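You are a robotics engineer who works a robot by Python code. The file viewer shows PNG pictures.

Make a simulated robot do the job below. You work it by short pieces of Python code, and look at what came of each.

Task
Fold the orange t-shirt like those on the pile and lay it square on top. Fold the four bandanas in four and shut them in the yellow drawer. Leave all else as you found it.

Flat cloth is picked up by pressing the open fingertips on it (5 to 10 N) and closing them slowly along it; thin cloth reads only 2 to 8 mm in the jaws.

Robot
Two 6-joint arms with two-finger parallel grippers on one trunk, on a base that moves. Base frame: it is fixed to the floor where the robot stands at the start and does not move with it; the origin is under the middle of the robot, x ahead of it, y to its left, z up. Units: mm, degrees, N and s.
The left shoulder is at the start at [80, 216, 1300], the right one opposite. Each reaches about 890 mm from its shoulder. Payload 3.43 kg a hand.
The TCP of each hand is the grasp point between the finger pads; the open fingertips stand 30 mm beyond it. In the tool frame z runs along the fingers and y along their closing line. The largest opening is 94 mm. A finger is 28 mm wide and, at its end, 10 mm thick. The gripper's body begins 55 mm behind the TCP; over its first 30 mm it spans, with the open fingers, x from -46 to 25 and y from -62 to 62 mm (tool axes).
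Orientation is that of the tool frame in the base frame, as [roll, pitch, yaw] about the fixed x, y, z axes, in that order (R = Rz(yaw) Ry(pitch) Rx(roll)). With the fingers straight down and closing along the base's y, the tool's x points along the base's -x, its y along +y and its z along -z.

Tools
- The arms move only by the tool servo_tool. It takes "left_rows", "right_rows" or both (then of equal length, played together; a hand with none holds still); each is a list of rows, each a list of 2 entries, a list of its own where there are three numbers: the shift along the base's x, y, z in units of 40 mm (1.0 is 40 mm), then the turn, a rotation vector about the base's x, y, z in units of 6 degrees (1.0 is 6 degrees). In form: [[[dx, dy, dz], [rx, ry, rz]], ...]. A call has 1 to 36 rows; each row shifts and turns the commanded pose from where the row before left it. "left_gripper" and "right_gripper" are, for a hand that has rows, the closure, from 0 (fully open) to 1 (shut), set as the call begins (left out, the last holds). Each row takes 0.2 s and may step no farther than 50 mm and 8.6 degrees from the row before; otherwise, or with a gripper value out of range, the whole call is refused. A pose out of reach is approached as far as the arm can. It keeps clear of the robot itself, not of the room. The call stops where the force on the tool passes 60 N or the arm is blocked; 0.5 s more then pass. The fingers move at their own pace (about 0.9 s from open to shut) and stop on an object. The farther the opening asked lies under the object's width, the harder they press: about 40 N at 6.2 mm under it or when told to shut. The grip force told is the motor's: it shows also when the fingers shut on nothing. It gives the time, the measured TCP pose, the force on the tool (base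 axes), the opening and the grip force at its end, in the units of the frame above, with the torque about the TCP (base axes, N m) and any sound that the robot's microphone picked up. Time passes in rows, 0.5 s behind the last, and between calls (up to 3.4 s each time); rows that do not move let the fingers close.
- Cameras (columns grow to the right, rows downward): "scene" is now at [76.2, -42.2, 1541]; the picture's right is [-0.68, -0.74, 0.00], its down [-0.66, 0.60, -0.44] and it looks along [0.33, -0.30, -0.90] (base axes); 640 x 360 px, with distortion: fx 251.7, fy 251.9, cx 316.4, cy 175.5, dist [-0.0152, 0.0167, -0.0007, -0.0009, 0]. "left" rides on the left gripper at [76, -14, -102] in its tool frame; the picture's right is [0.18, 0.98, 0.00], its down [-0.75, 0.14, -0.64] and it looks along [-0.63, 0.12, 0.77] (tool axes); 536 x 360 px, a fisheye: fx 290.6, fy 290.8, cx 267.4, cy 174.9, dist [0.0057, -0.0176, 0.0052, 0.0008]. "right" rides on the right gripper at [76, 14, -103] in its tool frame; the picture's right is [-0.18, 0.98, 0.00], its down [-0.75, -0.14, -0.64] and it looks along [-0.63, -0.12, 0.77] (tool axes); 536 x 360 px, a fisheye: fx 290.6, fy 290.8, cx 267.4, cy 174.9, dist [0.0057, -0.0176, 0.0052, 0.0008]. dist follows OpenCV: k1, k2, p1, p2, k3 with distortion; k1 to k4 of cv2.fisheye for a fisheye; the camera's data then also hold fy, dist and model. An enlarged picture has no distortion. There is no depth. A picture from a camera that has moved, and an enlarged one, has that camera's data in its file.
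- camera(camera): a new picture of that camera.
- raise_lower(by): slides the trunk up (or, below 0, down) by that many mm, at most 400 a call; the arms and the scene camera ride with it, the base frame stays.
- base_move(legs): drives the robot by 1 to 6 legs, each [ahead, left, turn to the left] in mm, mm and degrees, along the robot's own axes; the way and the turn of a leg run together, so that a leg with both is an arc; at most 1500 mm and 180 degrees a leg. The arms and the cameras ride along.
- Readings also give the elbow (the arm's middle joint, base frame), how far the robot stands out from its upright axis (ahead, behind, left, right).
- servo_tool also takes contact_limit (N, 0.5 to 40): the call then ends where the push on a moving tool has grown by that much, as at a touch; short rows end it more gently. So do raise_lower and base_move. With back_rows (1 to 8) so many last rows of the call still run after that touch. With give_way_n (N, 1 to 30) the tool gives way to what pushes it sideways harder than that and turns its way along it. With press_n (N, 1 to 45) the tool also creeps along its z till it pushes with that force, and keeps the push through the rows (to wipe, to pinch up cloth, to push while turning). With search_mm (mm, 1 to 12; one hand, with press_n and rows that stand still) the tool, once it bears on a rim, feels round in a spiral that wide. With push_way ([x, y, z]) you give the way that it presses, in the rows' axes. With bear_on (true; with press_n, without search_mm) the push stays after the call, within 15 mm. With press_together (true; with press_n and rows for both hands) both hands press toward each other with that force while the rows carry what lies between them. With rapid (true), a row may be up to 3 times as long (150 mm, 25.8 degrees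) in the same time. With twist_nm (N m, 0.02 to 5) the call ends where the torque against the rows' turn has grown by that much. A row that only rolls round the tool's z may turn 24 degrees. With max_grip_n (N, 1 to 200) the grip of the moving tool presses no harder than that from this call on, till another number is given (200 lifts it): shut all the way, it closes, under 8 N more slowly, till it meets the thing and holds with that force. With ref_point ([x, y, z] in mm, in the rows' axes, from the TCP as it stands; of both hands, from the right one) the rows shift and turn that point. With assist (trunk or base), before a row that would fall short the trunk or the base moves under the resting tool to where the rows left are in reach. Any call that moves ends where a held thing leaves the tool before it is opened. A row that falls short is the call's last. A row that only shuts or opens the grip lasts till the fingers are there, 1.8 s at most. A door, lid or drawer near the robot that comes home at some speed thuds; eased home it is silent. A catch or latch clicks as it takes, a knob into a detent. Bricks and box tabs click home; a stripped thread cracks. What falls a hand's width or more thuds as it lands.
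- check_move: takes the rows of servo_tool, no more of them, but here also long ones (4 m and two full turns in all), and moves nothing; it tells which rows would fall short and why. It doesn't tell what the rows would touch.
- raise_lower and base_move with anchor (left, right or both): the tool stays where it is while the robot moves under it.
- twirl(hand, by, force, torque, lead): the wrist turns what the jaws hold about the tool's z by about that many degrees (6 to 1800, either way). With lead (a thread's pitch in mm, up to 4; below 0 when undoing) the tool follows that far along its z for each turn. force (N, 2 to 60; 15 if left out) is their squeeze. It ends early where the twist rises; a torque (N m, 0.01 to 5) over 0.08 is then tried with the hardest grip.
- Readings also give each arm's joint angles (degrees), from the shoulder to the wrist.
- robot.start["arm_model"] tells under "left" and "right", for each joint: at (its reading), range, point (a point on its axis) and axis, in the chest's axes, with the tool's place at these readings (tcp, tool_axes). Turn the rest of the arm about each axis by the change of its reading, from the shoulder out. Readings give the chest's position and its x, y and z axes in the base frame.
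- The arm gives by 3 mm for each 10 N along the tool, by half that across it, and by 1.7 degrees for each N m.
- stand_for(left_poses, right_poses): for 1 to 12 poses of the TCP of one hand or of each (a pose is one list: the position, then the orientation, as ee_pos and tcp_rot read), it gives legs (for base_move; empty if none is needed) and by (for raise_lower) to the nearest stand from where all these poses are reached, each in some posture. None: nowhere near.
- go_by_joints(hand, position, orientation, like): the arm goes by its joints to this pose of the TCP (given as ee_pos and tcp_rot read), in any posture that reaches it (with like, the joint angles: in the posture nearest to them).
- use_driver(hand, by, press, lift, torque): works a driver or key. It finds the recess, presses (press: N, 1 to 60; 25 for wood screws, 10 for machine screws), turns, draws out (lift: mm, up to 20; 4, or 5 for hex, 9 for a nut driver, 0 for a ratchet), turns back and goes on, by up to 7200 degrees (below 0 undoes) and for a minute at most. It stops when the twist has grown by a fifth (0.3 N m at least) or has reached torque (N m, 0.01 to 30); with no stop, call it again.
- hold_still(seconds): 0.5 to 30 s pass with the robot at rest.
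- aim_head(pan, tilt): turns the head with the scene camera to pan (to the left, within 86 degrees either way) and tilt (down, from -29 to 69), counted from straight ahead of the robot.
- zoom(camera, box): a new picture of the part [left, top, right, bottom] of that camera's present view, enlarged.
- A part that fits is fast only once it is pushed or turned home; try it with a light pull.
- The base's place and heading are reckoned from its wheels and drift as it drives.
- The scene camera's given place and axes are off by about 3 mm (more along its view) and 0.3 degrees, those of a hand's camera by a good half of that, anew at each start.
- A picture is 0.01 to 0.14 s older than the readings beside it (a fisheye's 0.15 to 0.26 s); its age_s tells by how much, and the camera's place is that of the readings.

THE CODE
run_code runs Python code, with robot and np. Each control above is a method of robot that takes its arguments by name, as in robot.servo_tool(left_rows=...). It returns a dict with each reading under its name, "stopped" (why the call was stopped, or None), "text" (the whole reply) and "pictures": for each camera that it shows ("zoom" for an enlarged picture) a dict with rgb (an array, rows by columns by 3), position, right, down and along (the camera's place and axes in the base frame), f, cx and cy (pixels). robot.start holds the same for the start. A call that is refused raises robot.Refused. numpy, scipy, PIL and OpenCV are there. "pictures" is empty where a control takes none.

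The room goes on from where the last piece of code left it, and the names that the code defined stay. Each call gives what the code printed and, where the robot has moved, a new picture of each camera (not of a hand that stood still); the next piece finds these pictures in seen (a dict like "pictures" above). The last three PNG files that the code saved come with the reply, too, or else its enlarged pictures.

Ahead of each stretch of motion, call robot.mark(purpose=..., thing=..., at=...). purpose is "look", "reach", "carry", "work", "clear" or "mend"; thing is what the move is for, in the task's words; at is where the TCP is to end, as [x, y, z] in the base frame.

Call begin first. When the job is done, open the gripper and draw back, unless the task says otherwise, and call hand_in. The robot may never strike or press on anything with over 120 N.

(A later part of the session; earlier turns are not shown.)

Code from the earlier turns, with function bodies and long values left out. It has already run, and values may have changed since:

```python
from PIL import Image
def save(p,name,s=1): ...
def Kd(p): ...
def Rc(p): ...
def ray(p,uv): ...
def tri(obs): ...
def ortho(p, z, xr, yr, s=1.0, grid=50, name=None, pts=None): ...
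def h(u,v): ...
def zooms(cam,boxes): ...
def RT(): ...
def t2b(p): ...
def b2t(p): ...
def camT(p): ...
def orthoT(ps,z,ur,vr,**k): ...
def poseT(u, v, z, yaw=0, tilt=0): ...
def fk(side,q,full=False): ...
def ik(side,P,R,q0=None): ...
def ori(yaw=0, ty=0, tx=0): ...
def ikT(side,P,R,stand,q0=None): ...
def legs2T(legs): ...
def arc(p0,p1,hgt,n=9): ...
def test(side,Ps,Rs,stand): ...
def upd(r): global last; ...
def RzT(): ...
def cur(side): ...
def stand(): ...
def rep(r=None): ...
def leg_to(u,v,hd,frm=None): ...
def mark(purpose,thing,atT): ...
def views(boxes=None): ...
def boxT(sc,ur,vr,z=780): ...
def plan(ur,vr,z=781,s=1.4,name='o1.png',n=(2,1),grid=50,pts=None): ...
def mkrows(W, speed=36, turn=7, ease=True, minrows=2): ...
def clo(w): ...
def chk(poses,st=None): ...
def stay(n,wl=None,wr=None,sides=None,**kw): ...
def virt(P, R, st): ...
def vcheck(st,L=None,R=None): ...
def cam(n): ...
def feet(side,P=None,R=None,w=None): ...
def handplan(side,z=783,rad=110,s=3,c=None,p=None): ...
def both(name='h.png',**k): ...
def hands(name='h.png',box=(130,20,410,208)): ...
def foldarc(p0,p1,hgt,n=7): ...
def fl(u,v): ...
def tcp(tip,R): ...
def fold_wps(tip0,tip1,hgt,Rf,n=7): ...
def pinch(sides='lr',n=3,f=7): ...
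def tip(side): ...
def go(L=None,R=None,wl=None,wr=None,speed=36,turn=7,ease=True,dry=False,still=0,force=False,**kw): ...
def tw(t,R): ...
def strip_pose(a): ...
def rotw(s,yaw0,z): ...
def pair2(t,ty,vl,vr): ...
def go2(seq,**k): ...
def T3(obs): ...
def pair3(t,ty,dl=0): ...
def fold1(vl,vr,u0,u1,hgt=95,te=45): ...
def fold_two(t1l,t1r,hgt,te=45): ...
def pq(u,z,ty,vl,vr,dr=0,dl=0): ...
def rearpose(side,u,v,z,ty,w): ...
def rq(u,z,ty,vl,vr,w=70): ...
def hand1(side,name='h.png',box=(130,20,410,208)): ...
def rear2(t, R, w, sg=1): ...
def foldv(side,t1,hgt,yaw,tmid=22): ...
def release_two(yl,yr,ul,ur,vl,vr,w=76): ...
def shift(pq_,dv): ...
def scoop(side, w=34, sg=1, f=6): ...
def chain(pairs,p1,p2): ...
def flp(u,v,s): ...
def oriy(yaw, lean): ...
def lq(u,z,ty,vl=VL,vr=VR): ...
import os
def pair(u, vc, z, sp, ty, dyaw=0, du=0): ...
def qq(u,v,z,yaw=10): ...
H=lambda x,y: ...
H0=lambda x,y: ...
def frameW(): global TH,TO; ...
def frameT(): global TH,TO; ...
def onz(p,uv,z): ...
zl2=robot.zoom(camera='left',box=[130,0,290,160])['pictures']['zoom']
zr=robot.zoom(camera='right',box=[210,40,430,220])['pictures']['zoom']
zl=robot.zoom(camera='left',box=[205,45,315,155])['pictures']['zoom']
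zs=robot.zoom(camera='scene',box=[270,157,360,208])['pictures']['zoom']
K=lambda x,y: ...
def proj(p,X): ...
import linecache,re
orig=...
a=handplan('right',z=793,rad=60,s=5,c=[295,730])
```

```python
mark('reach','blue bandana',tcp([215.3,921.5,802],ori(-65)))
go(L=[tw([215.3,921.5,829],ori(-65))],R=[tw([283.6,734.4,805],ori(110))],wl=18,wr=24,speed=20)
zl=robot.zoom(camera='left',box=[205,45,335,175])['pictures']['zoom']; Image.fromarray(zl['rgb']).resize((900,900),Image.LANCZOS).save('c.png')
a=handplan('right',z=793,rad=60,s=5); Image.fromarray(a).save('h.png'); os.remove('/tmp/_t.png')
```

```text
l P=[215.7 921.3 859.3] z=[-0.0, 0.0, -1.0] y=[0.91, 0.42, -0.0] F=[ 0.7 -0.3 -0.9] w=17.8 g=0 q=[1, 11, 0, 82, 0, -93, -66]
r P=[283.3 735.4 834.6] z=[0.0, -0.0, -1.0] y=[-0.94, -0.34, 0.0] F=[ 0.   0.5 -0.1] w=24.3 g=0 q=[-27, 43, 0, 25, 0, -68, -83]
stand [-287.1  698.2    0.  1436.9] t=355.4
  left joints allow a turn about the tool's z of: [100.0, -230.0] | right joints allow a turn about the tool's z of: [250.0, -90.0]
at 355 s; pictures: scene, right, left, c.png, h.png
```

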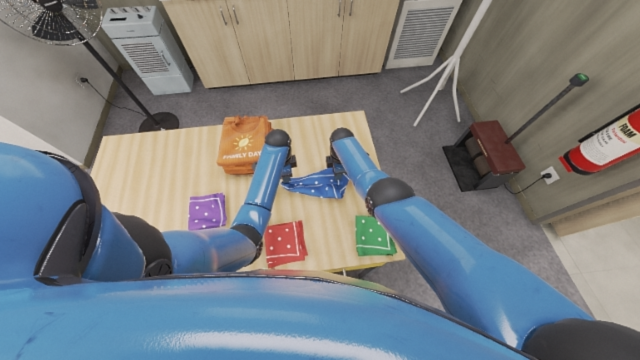

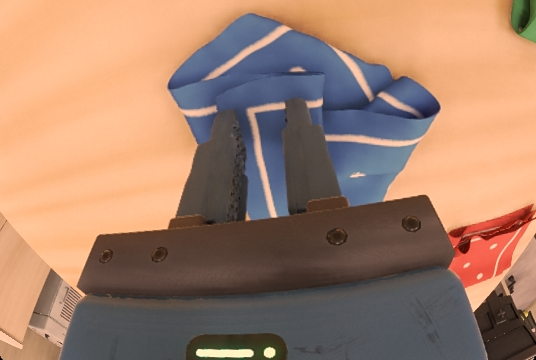

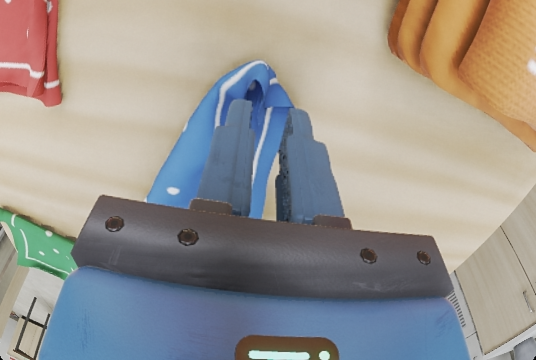

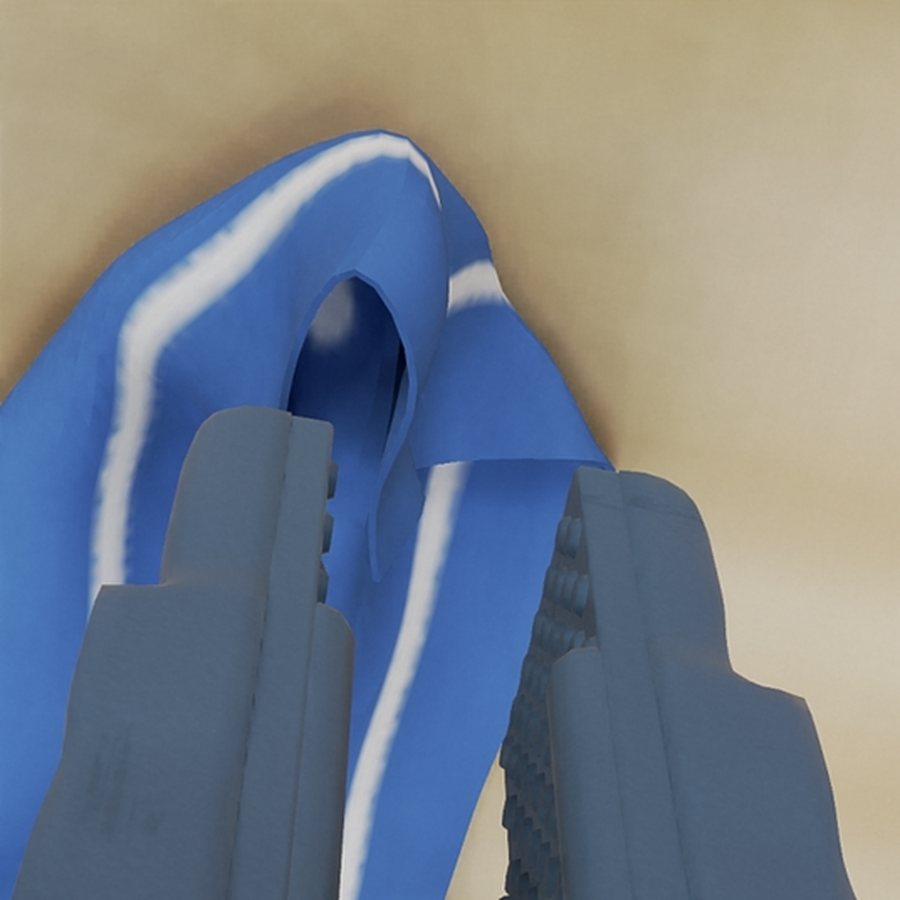

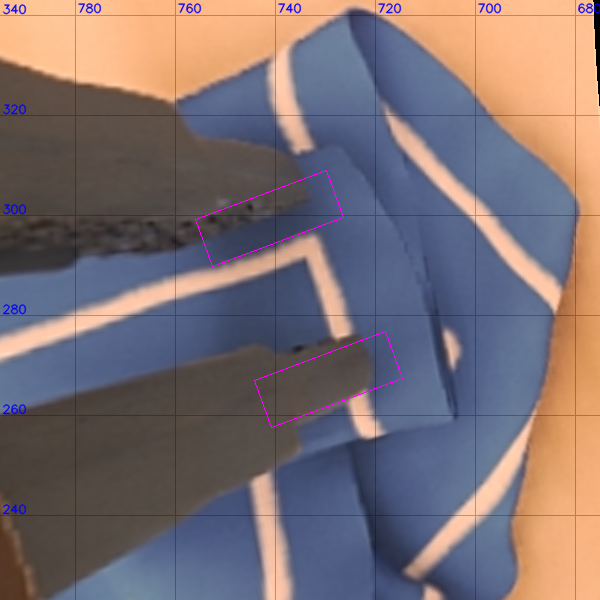

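```python
go(L=[tw([215.5,921.5,801],ori(-65))],R=[tw([284,734,785.5],ori(110))],speed=10)
zl=robot.zoom(camera='left',box=[205,45,335,175])['pictures']['zoom']; Image.fromarray(zl['rgb']).resize((900,900),Image.LANCZOS).save('c.png')
zr=robot.zoom(camera='right',box=[195,45,335,185])['pictures']['zoom']; Image.fromarray(zr['rgb']).save('b.png')
```

```text
N 5 model {'left': (np.float64(0.0), 1, 6, [1.0, 11.0, 0.0, 76.0, -0.0, -93.0, -66.0], [1.0, 11.0, 0.0, 81.0, -0.0, -87.0, -66.0]), 'right': (np.float64(6.6), 5, 6, [-27.0, 43.0, 0.0, 12.0, -0.0, -67.0, -83.0], [-27.0, 48.0, 0.0, 24.0, 0.0, -59.0, -83.0])}
right hand would fall short: row 3, 4 (row 3: the arm is stretched; short by 6.0 mm and 0.0 degrees; the last pose is in reach with the trunk moved by -150.0 mm; with assist the robot looks for a place from which the rows are in reach)
Traceback (most recent call last):
  File "code144", line 1, in <module>
    go(L=[tw([215.5,921.5,801],ori(-65))],R=[tw([284,734,785.5],ori(110))],speed=10)
    ~~^^^^^^^^^^^^^^^^^^^^^^^^^^^^^^^^^^^^^^^^^^^^^^^^^^^^^^^^^^^^^^^^^^^^^^^^^^^^^^
  File "code33", line 19, in go
    if not dry: raise RuntimeError('check failed, nothing moved')
                ^^^^^^^^^^^^^^^^^^^^^^^^^^^^^^^^^^^^^^^^^^^^^^^^^
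RuntimeError: check failed, nothing moved
at 355 s; pictures: scene
```

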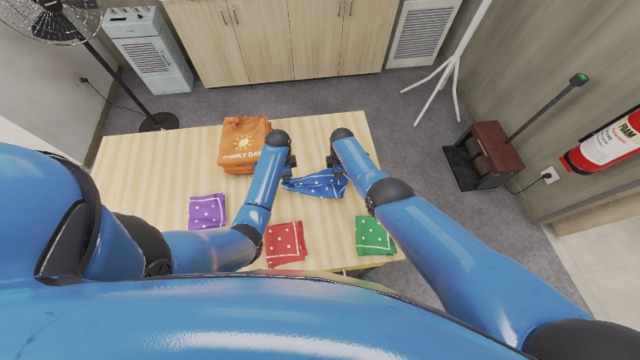

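```python
r=upd(robot.raise_lower(by=-19)); rep(r)
go(L=[tw([215.5,921.5,801],ori(-65))],R=[tw([284,734,785],ori(110))],speed=10)
zl=robot.zoom(camera='left',box=[205,45,335,175])['pictures']['zoom']; Image.fromarray(zl['rgb']).resize((900,900),Image.LANCZOS).save('c.png')
zr=robot.zoom(camera='right',box=[195,45,335,185])['pictures']['zoom']; Image.fromarray(zr['rgb']).save('b.png')
```

```text
l P=[216.  921.3 840.2] z=[-0.0, 0.0, -1.0] y=[0.91, 0.42, -0.0] F=[ 0.6 -0.  -0.5] w=17.8 g=0 q=[1, 11, 0, 82, 0, -93, -66]
r P=[284.  735.2 815.9] z=[0.0, -0.0, -1.0] y=[-0.94, -0.34, 0.0] F=[0.1 0.4 0. ] w=24.3 g=0 q=[-27, 43, 0, 25, 0, -68, -83]
stand [-287.2  698.1    0.  1417.5] t=356.3
l P=[215.2 921.3 830.4] z=[-0.0, 0.0, -1.0] y=[0.9, 0.43, -0.0] F=[ 0.4 -0.4 -0.9] w=17.8 g=0 q=[1, 11, 0, 80, 0, -91, -66]
r P=[283.4 733.8 814.8] z=[0.0, -0.0, -1.0] y=[-0.94, -0.34, -0.0] F=[0.3 0.4 1.1] w=24.2 g=0 q=[-27, 42, 0, 25, 0, -68, -82]
stand [-287.1  698.     0.  1417.5] t=357.2
  left joints allow a turn about the tool's z of: [100.0, -230.0] | right joints allow a turn about the tool's z of: [250.0, -90.0]
at 357 s; pictures: scene, right, left, c.png, b.png
```

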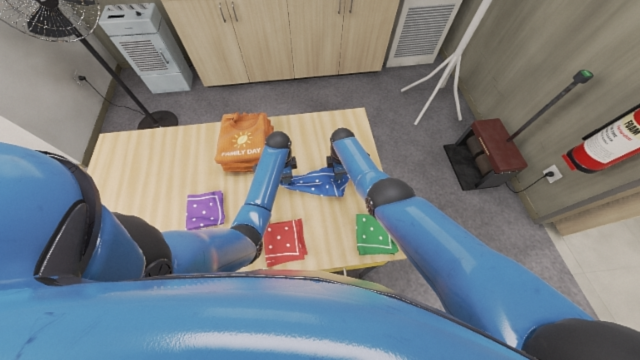

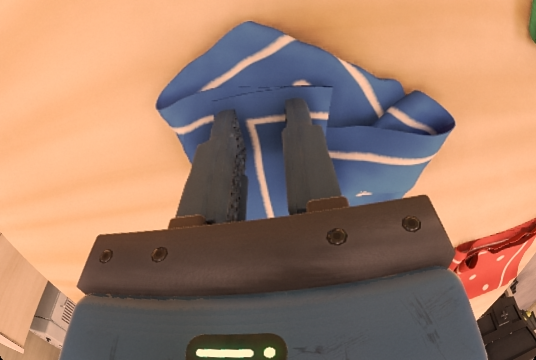

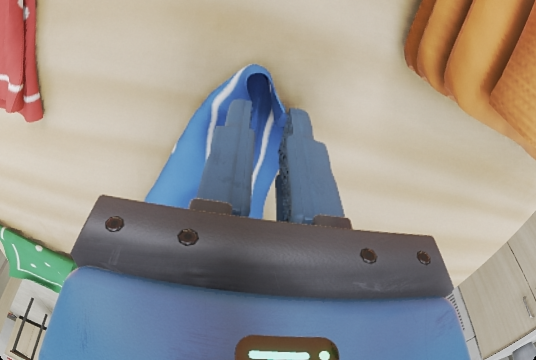

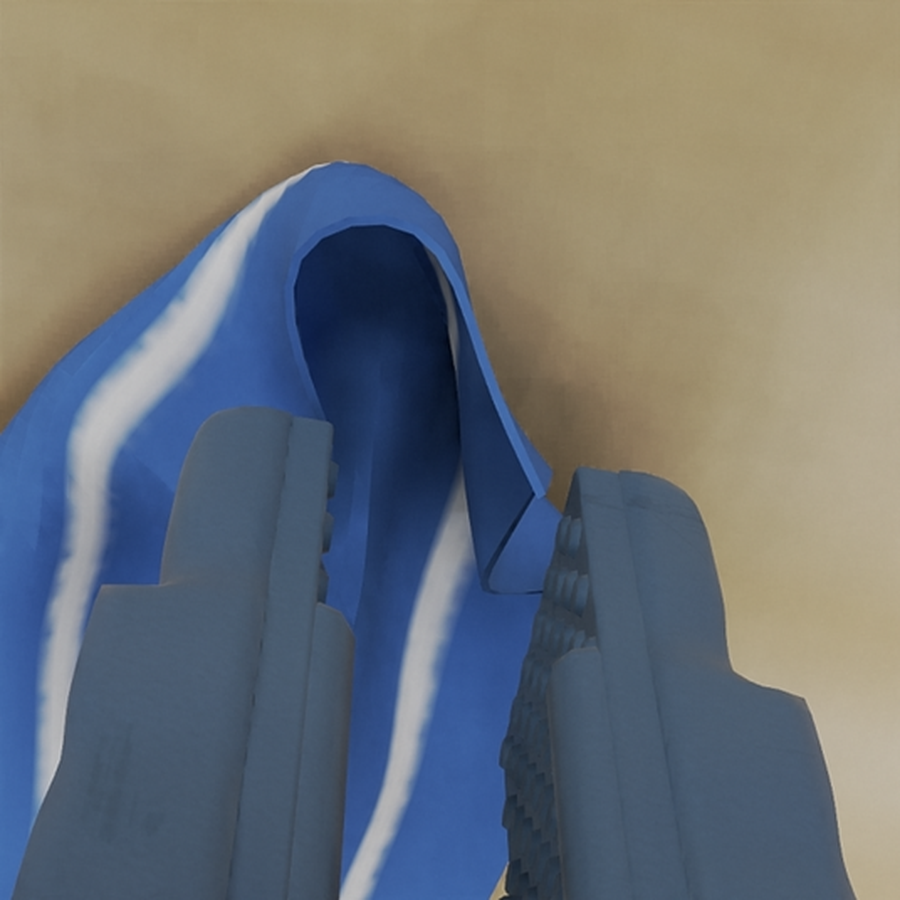

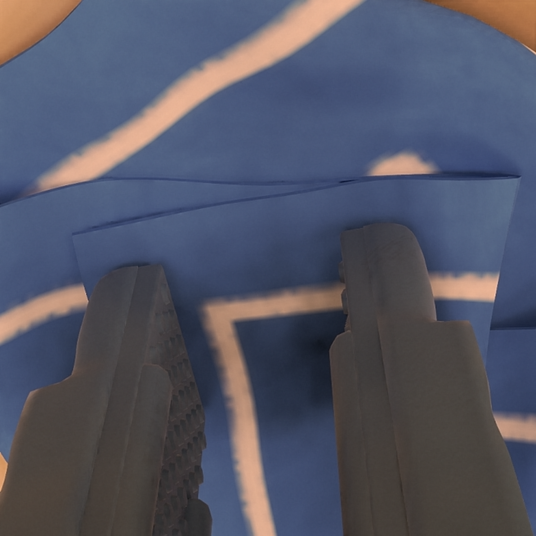

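```python
go(L=[tw([220,928,801.5],ori(-65)),tw([217.2,936.7,801.5],ori(-65))],speed=6)
zl=robot.zoom(camera='left',box=[205,45,335,175])['pictures']['zoom']; Image.fromarray(zl['rgb']).resize((900,900),Image.LANCZOS).save('c.png')
```

```text
l P=[217.6 936.5 831.9] z=[0.0, 0.0, -1.0] y=[0.91, 0.42, 0.0] F=[-0.3  1.1 -2.3] w=17.8 g=0 q=[3, 11, 0, 80, 0, -91, -68]
r P=[283.4 734.  814.7] z=[-0.0, -0.0, -1.0] y=[-0.94, -0.34, 0.0] F=[0.2 0.4 1.1] w=24.3 g=0 q=[-27, 42, 0, 25, 0, -68, -82]
stand [-287.   698.1    0.  1417.5] t=358.6
  left joints allow a turn about the tool's z of: [100.0, -240.0]
at 359 s; pictures: scene, left, c.png
```

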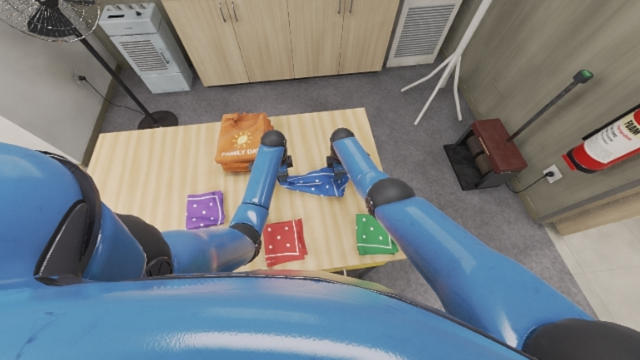

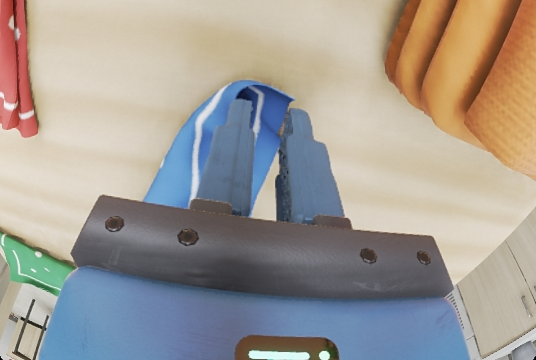

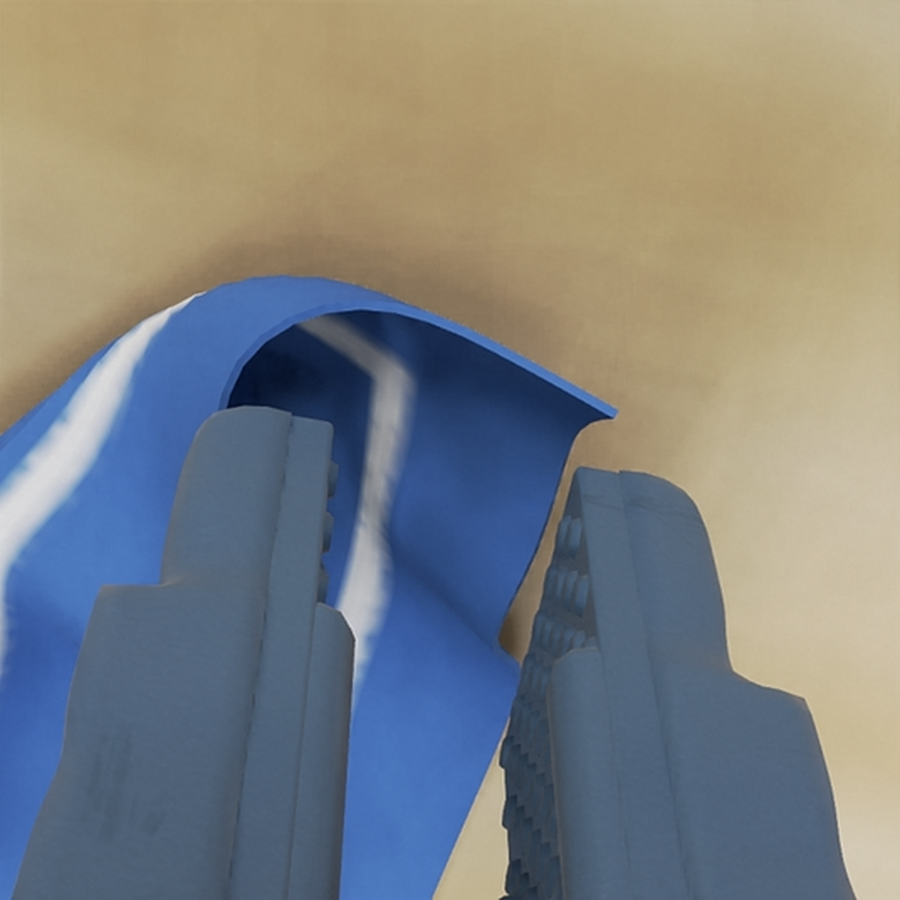

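```python
nn=np.array([np.cos(np.radians(25)),np.sin(np.radians(25)),0]); tt=np.array([-nn[1],nn[0],0])
NT=lambda n,t,z: nn*n+tt*t+[0,0,z]
go(L=[tw(NT(592.5,760,786),ori(-65))],speed=8,ease=False)
go(L=[tw(NT(586,761,783.5),ori(-65))],wl=28,speed=4,ease=False,max_grip_n=200)
zl=robot.zoom(camera='left',box=[195,35,345,185])['pictures']['zoom']; Image.fromarray(zl['rgb']).resize((900,900),Image.LANCZOS).save('c.png')
```

```text
l P=[215.9 939.6 815.6] z=[0.0, 0.0, -1.0] y=[0.91, 0.42, 0.0] F=[ 1.5  0.2 -0.3] w=17.8 g=0 q=[4, 11, 0, 76, 0, -88, -69]
r P=[283.4 734.  814.8] z=[-0.0, -0.0, -1.0] y=[-0.94, -0.34, 0.0] F=[0.1 0.3 1.1] w=24.2 g=0 q=[-27, 42, 0, 25, 0, -68, -82]
stand [-287.1  698.1    0.  1417.5] t=359.5
  left joints allow a turn about the tool's z of: [100.0, -240.0]
l P=[209.  937.7 813.4] z=[-0.0, -0.0, -1.0] y=[0.91, 0.42, -0.0] F=[-1.1  0.5 -1.8] w=27.7 g=0 q=[3, 10, 0, 78, 0, -88, -68]
r P=[283.3 733.9 814.8] z=[-0.0, -0.0, -1.0] y=[-0.94, -0.34, 0.0] F=[0.4 0.4 1.1] w=24.2 g=0 q=[-27, 42, 0, 25, 0, -68, -82]
stand [-287.2  698.1    0.  1417.5] t=360.3
  left joints allow a turn about the tool's z of: [100.0, -240.0]
at 360 s; pictures: scene, left, c.png
```

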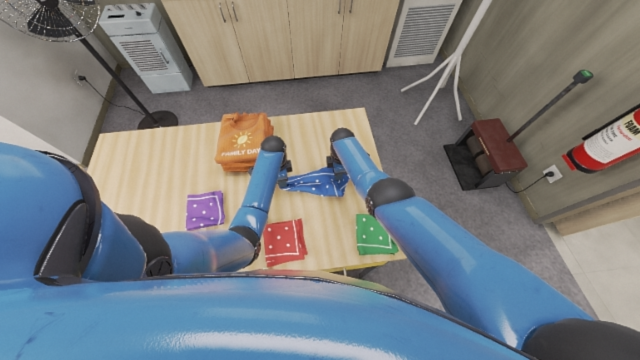

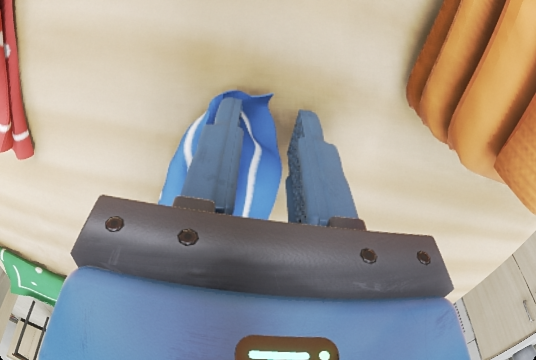

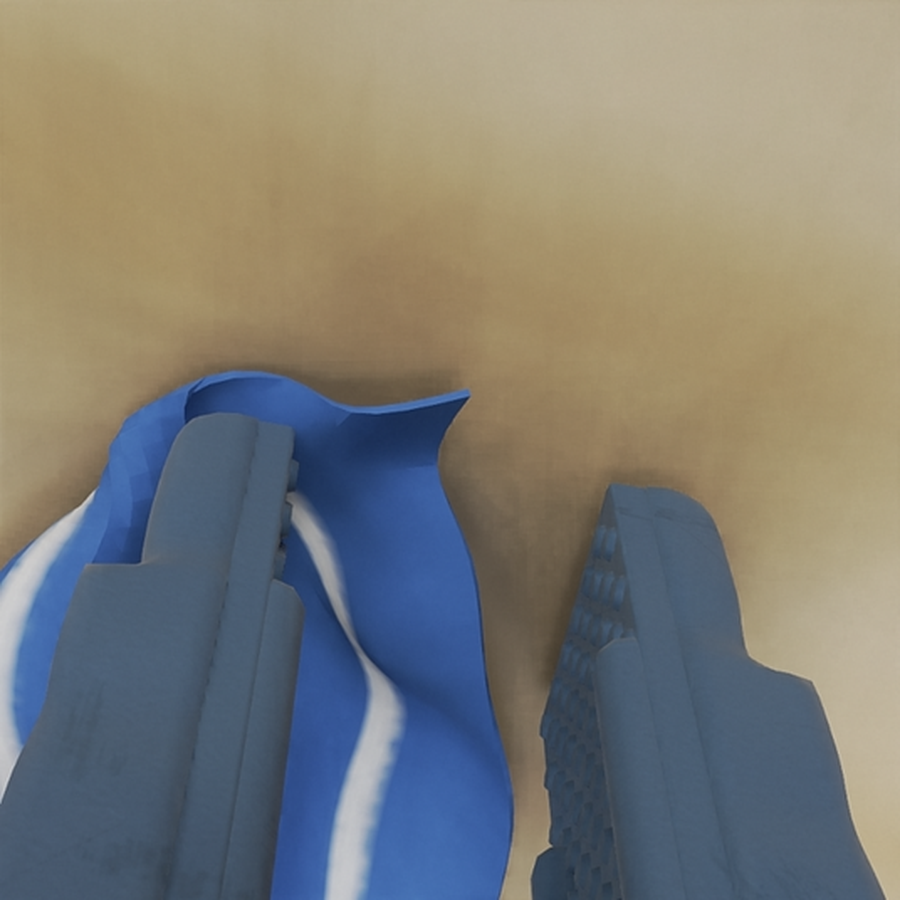

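```python
stay(3,sides='lr',press_n=6.5)
PL,_=cur('left'); PR,_=cur('right')
go(L=[PL-nn*11],R=[PR],wl=0,wr=0,speed=2,ease=False,still=1,press_n=6.5,max_grip_n=7)
print(tip('left'),tip('right'))
hands()
```

```text
l P=[209.9 937.6 810.7] z=[0.0, 0.0, -1.0] y=[0.91, 0.42, 0.0] F=[-1.3  1.   8. ] w=27.5 g=0 q=[3, 11, 0, 76, 0, -87, -68]
r P=[283.4 733.9 812.8] z=[0.0, -0.0, -1.0] y=[-0.94, -0.34, -0.0] F=[0.7 0.5 2.4] w=24.2 g=0 q=[-27, 44, 0, 20, 0, -65, -82]
stand [-288.7  697.6    0.  1417.8] t=361.1
  left joints allow a turn about the tool's z of: [100.0, -240.0] | right joints allow a turn about the tool's z of: [250.0, -90.0]
l P=[200.2 932.3 810.5] z=[0.0, 0.01, -1.0] y=[0.9, 0.43, 0.01] F=[2.4 1.1 5.7] w=1.8 g=15 q=[2, 9, 0, 79, 0, -87, -67]
r P=[283.4 734.5 812.6] z=[0.0, -0.0, -1.0] y=[-0.94, -0.34, -0.0] F=[-0.3 -0.8  5.8] w=1.8 g=31 q=[-27, 45, 0, 20, 0, -65, -82]
stand [-289.   697.6   -0.  1417.6] t=363.9
  left joints allow a turn about the tool's z of: [100.0, -240.0] | right joints allow a turn about the tool's z of: [250.0, -90.0]
[200.3 932.5 780.5] [283.5 734.4 782.6]
at 364 s; pictures: scene, right, left, h.png
```

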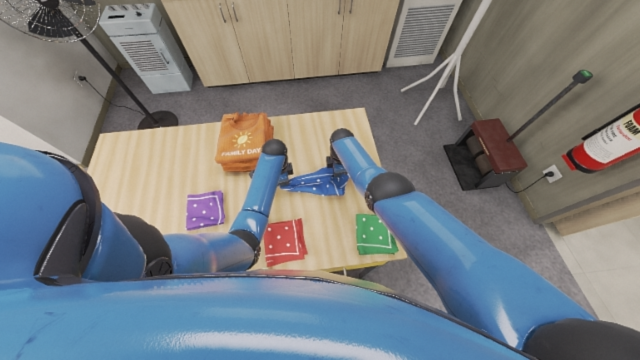

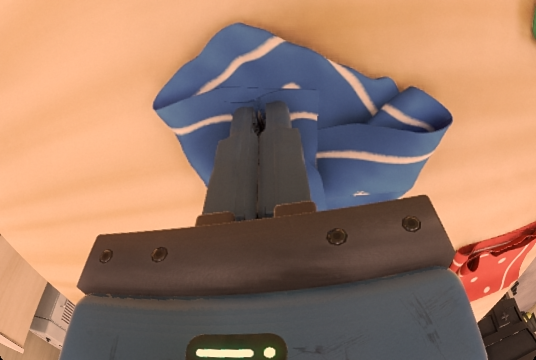

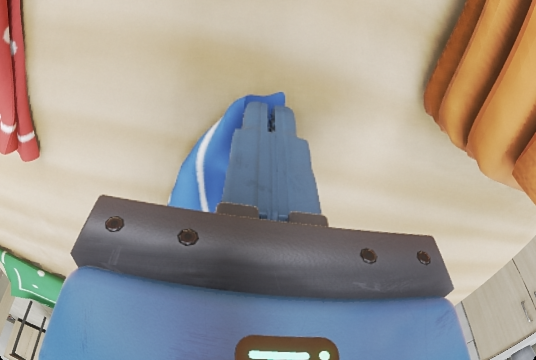

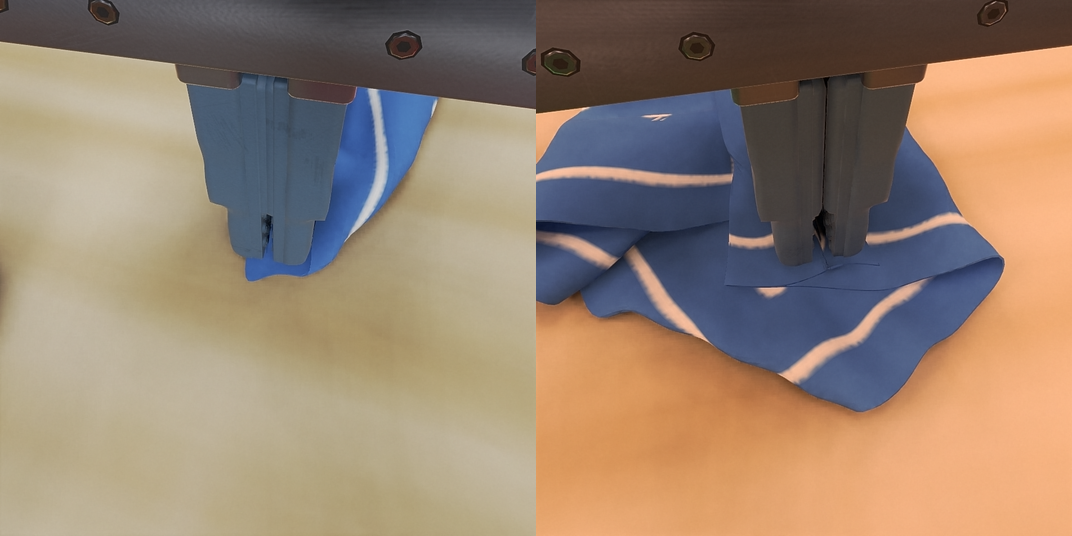

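```python
seq=[pair(243,832,815,215,3,22),pair(262,810,900,217,12,15),pair(300,775,1000,219,20,7),pair(335,748,1075,220,27,0)]
print(seq[0][0][0],seq[0][1][0])
mark('work','blue bandana',seq[-1][0][0])
go2(seq,speed=30,still=4,wl=0,wr=0,max_grip_n=20)
z=robot.zoom(camera='scene',box=[270,90,410,200])['pictures']['zoom']; Image.fromarray(z['rgb']).save('a.png')
zl=robot.zoom(camera='left',box=[100,0,340,220])['pictures']['zoom']; zr=robot.zoom(camera='right',box=[200,0,440,220])['pictures']['zoom']
Image.fromarray(np.hstack([zl['rgb'],zr['rgb']])).save('b.png')
```

```text
[201.2 931.7 845. ] [281.7 732.3 845.6]
l P=[ 320.8  858.2 1097.8] z=[0.45, -0.01, -0.89] y=[0.89, -0.01, 0.45] F=[ 1.3 -0.6  0.6] w=1.8 g=21 q=[-7, 23, 0, 108, -3, -105, -85]
r P=[ 321.7  637.5 1099.7] z=[0.45, 0.0, -0.89] y=[-0.89, 0.0, -0.45] F=[-0.7  1.8 -1.4] w=1.8 g=20 q=[-20, 26, 0, 103, -9, -104, -74]
stand [-286.9  697.9    0.  1417.5] t=367.4
  left joints allow a turn about the tool's z of: [80.0, -250.0] | right joints allow a turn about the tool's z of: [240.0, -90.0]
at 368 s; pictures: scene, right, left, a.png, b.png
```

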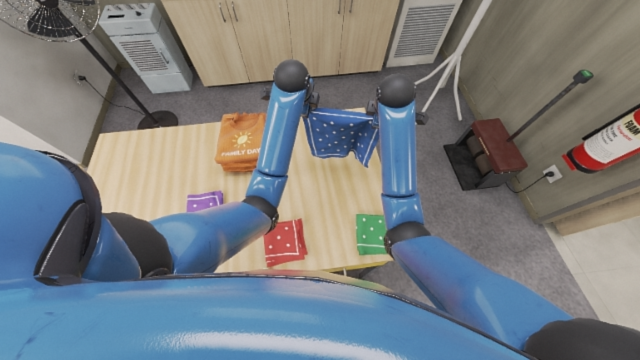

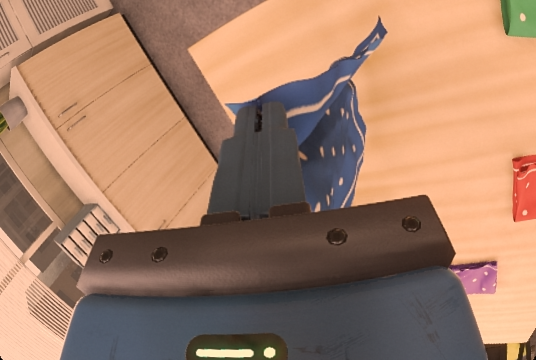

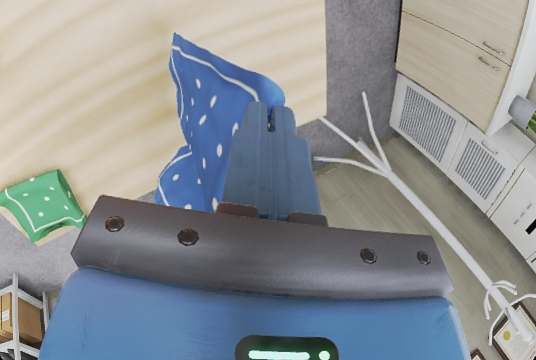

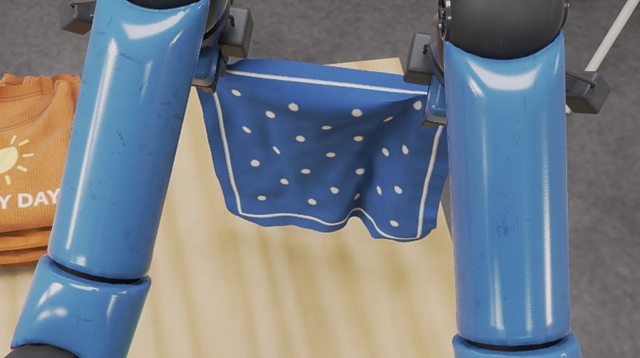

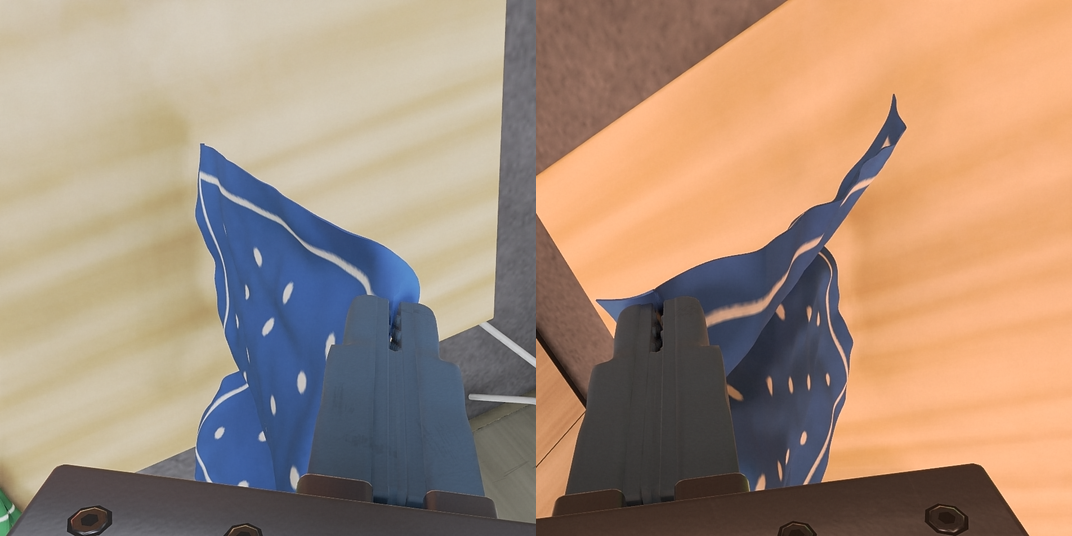

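```python
seq2=[pair(378,748,1058,221,27),pair(362,748,1030,221,27),pair(300,747,985,221,26),pair(205,746,920,221,26),pair(118,745,870,221,26)]
mark('work','blue bandana',seq2[-1][0][0])
go2(seq2,speed=28,still=2)
plan((40,440),(540,940),782,1.8,'o1.png')
a=handplan('left',z=781.5,rad=100,s=3,c=[245,830]); b=handplan('right',z=781.5,rad=100,s=3,c=[245,660])
Image.fromarray(np.hstack([a,b])).save('h.png'); os.remove('/tmp/_t.png')
```

```text
l P=[103.8 855.8 896.7] z=[0.44, 0.0, -0.9] y=[0.9, 0.0, 0.44] F=[ 1.3 -0.8 -0.9] w=1.8 g=21 q=[-15, -20, 0, 120, -7, -74, -75]
r P=[104.6 634.3 897.6] z=[0.44, 0.0, -0.9] y=[-0.9, 0.0, -0.44] F=[0.1 1.5 0.6] w=1.8 g=20 q=[-34, -14, 0, 115, -15, -80, -56]
stand [-286.9  698.1    0.  1417.5] t=371.4
  left joints allow a turn about the tool's z of: [90.0, -240.0] | right joints allow a turn about the tool's z of: [220.0, -110.0]
at 371 s; pictures: scene, right, left, o1.png, h.png
```

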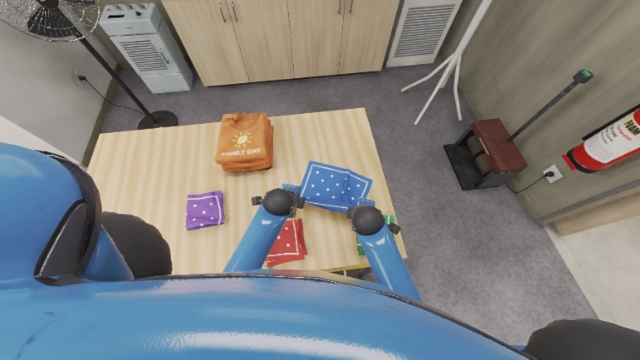

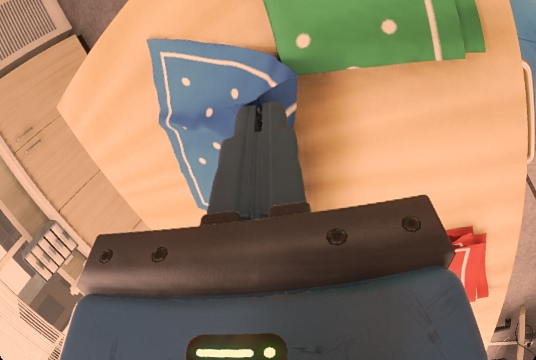

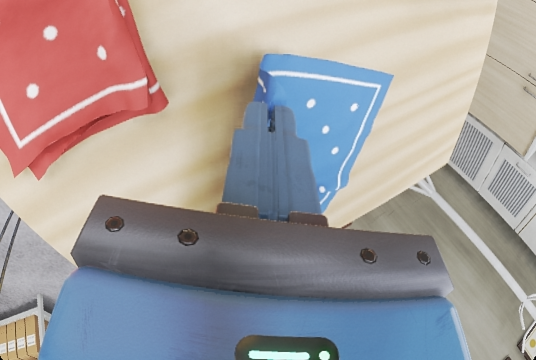

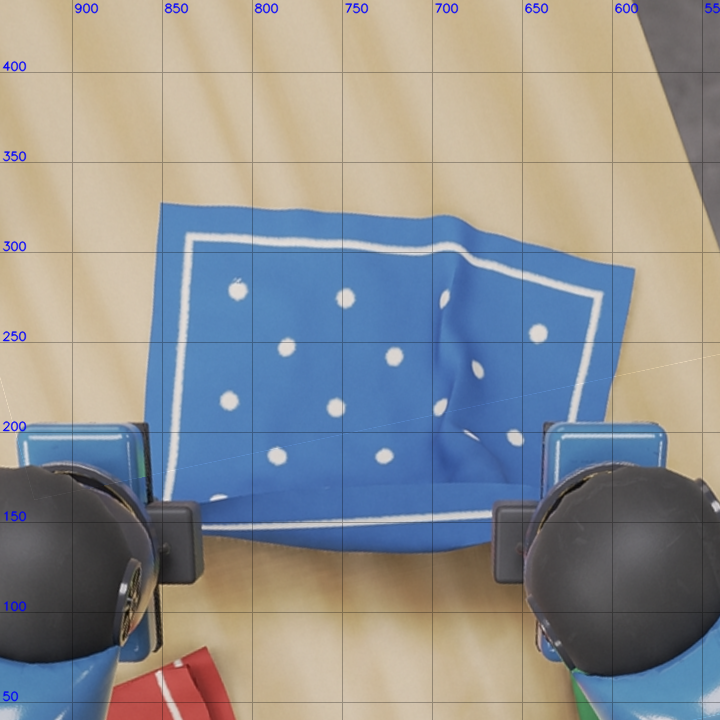

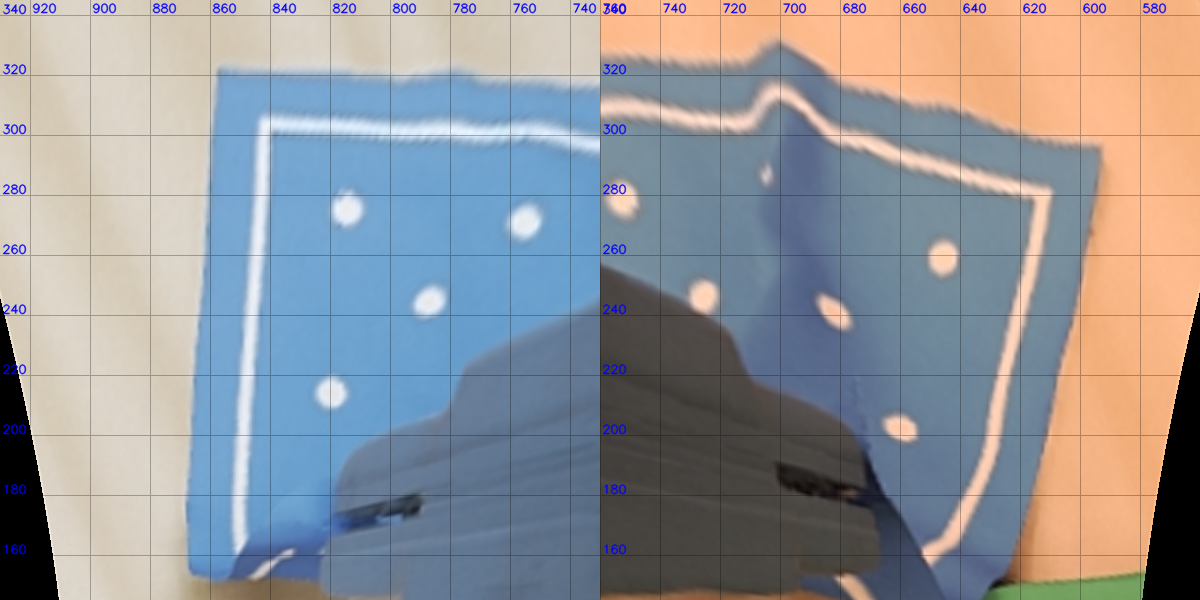

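```python
Lp=[(160,853,885),(220,847,880),(268,841,850),(297,837,812),(304,836,787)]
Rp=[(145,633,875),(195,628.5,866),(238,624,840),(262,621,808),(267.5,620,787.6)]
tys=[21,14,6,1,0]; ys=[-1,-3,-5,-6,-6]
seq=[(tw(a,ori(-90+y*.7,t)),tw(b,ori(90+y*1.4,t))) for a,b,t,y in zip(Lp,Rp,tys,ys)]
mark('work','blue bandana',seq[-1][0][0])
go2(seq,speed=24,still=1)
plan((100,380),(560,910),783,2,'o1.png')
both(z=783,rad=70,s=4); os.remove('/tmp/_t.png')
```

```text
l P=[304.5 836.1 817.2] z=[0.0, -0.0, -1.0] y=[1.0, -0.08, 0.0] F=[ 1.   0.6 -0.6] w=1.8 g=20 q=[-9, 30, 0, 48, 0, -78, -86]
r P=[267.4 620.  817.3] z=[0.0, -0.01, -1.0] y=[-0.99, 0.14, -0.0] F=[0.1 1.2 0.7] w=1.8 g=20 q=[-16, 25, 0, 57, 0, -82, -65]
stand [-287.1  698.1    0.  1417.5] t=374.2
  left joints allow a turn about the tool's z of: [80.0, -250.0] | right joints allow a turn about the tool's z of: [230.0, -100.0]
at 374 s; pictures: scene, right, left, o1.png, h.png
```

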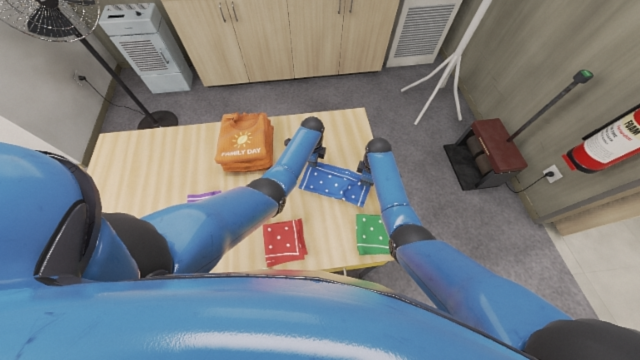

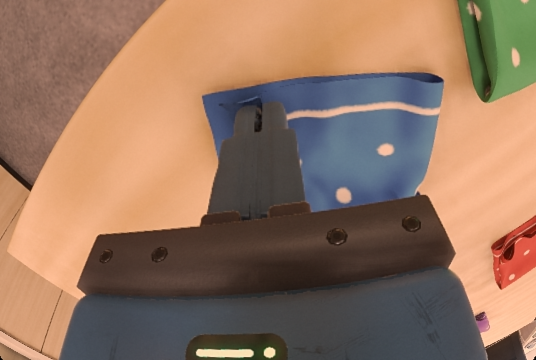

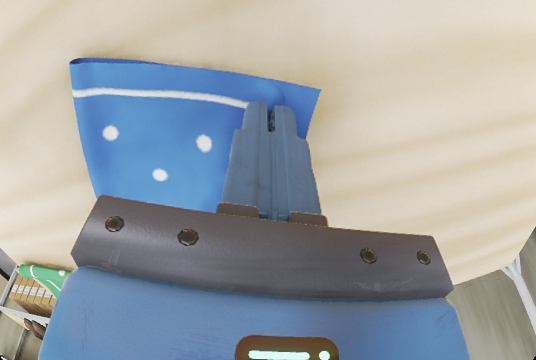

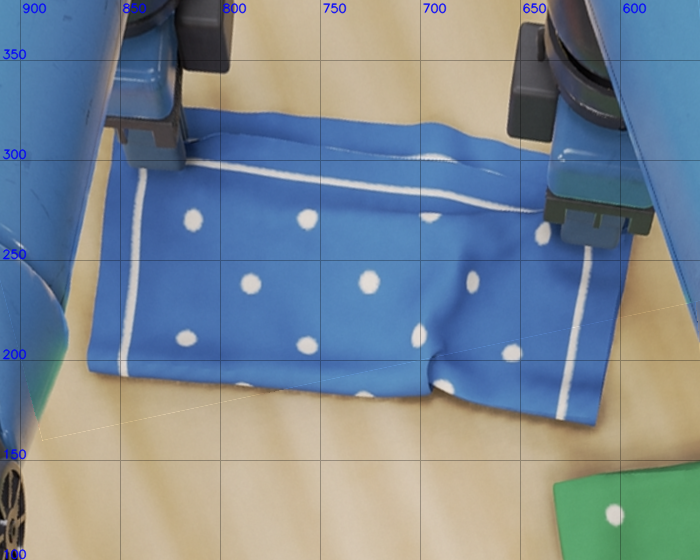

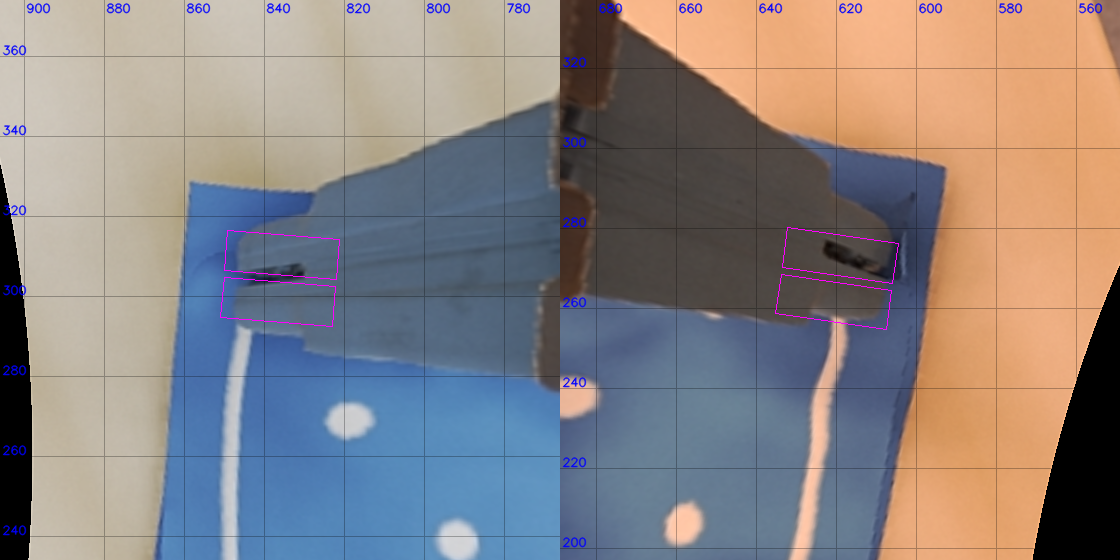

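```python
mark('clear','blue bandana',[318,835,850])
go(L=[[309,835.5,812.2]],R=[[268.5,618.5,812.8]],speed=6,ease=False)
go(L=[[318.5,834.8,812.2]],R=[[279.5,616.8,812.8]],wl=21,wr=24,speed=6,ease=False,still=1,max_grip_n=200)
hands()
```

```text
l P=[309.1 835.6 812.5] z=[0.0, -0.0, -1.0] y=[1.0, -0.08, 0.0] F=[-0.   0.2 -1.3] w=1.8 g=21 q=[-9, 32, 0, 45, 0, -76, -86]
r P=[269.  618.6 813.5] z=[0.0, 0.0, -1.0] y=[-0.99, 0.14, -0.0] F=[0.1 1.5 1.3] w=1.6 g=20 q=[-16, 25, 0, 56, 0, -81, -66]
stand [-287.1  698.     0.  1417.5] t=375.1
  left joints allow a turn about the tool's z of: [80.0, -250.0] | right joints allow a turn about the tool's z of: [230.0, -100.0]
l P=[318.6 834.9 812.2] z=[0.0, -0.0, -1.0] y=[1.0, -0.08, 0.0] F=[-0.7 -0.2 -0.8] w=20.6 g=0 q=[-8, 34, 0, 40, 0, -74, -86]
r P=[279.2 616.5 812.3] z=[-0.0, 0.0, -1.0] y=[-0.99, 0.14, 0.0] F=[-1.   1.6  2. ] w=23.5 g=0 q=[-15, 27, 0, 52, 0, -79, -66]
stand [-286.8  698.2    0.  1417.5] t=375.9
  left joints allow a turn about the tool's z of: [80.0, -250.0] | right joints allow a turn about the tool's z of: [230.0, -100.0]
at 376 s; pictures: scene, right, left, h.png
```

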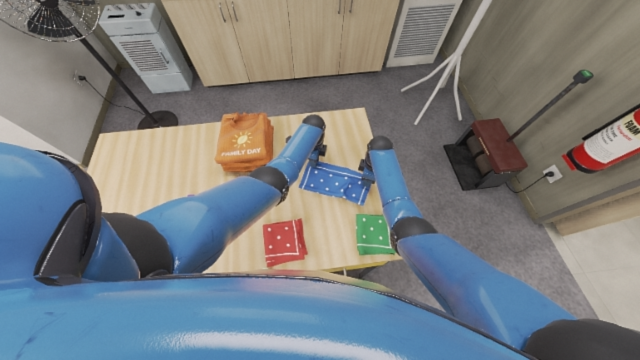

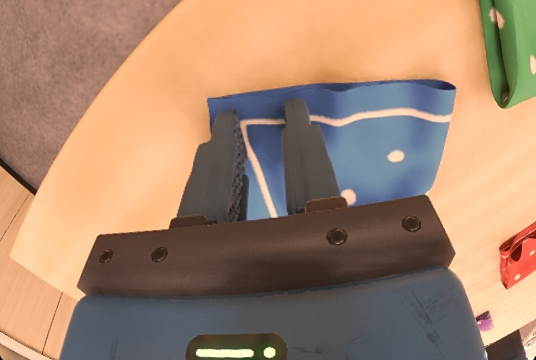

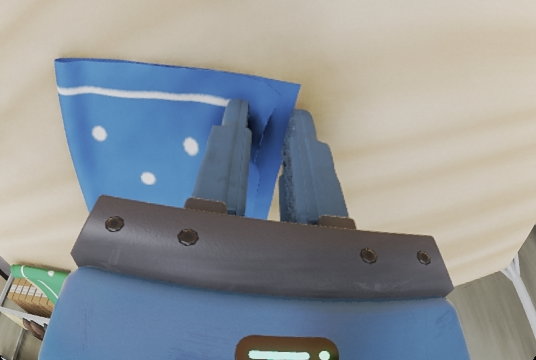

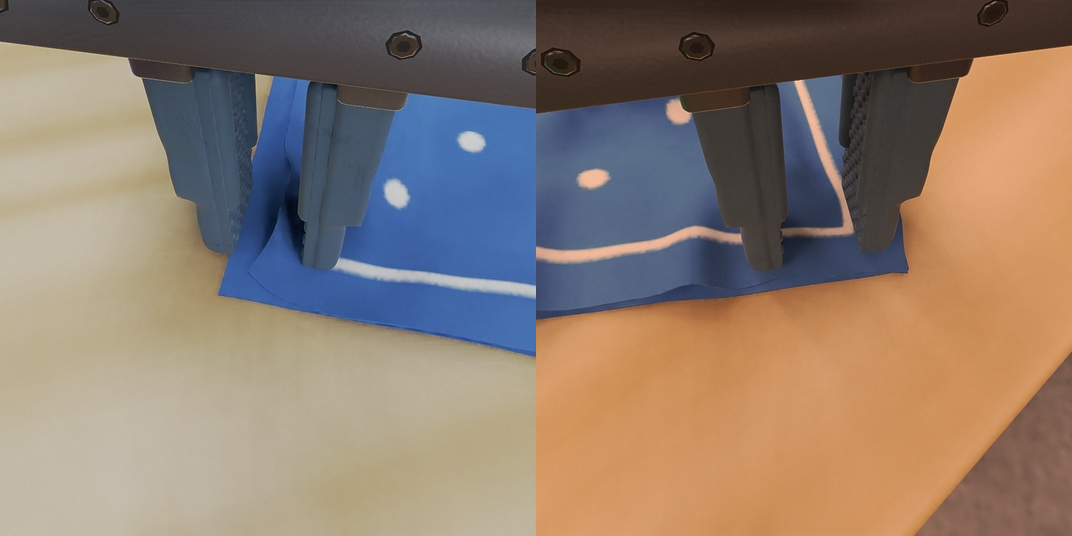

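```python
RsR=ori(-10,0,4)
Lw=[([328,834.5,816],ori(-94)),([329,838,850],ori(-94)),tw([240,930,920],ori(-92,12)),tw([130,1060,950],ori(-90,25))]
Rw=[([280,616.8,820],ori(81.6)),([279,616.8,845],ori(78)),tw([255,617,820],ori(35,0,2)),tw([234.5,617.5,802],RsR)]
mark('reach','blue bandana',Rw[-1][0])
go(L=Lw,R=Rw,speed=36,turn=8)
plan((120,380),(560,910),783,2,'o1.png')
Image.fromarray(handplan('right',z=783,rad=90,s=4)).save('h.png'); os.remove('/tmp/_t.png')
```

```text
l P=[ 116.7 1060.3  977.1] z=[0.42, -0.0, -0.91] y=[0.91, -0.0, 0.42] F=[1.4 0.1 1.2] w=20.6 g=0 q=[32, -9, 0, 126, 13, -95, -118]
r P=[234.6 615.5 831.7] z=[-0.0, 0.07, -1.0] y=[0.17, 0.98, 0.07] F=[1.3 0.3 0.2] w=23.7 g=0 q=[-15, 17, 0, 72, 4, -87, 25]
stand [-287.3  698.1   -0.  1417.5] t=379.2
  left joints allow a turn about the tool's z of: [50.0, -290.0] | right joints allow a turn about the tool's z of: [140.0, -190.0]
at 379 s; pictures: scene, right, left, o1.png, h.png
```

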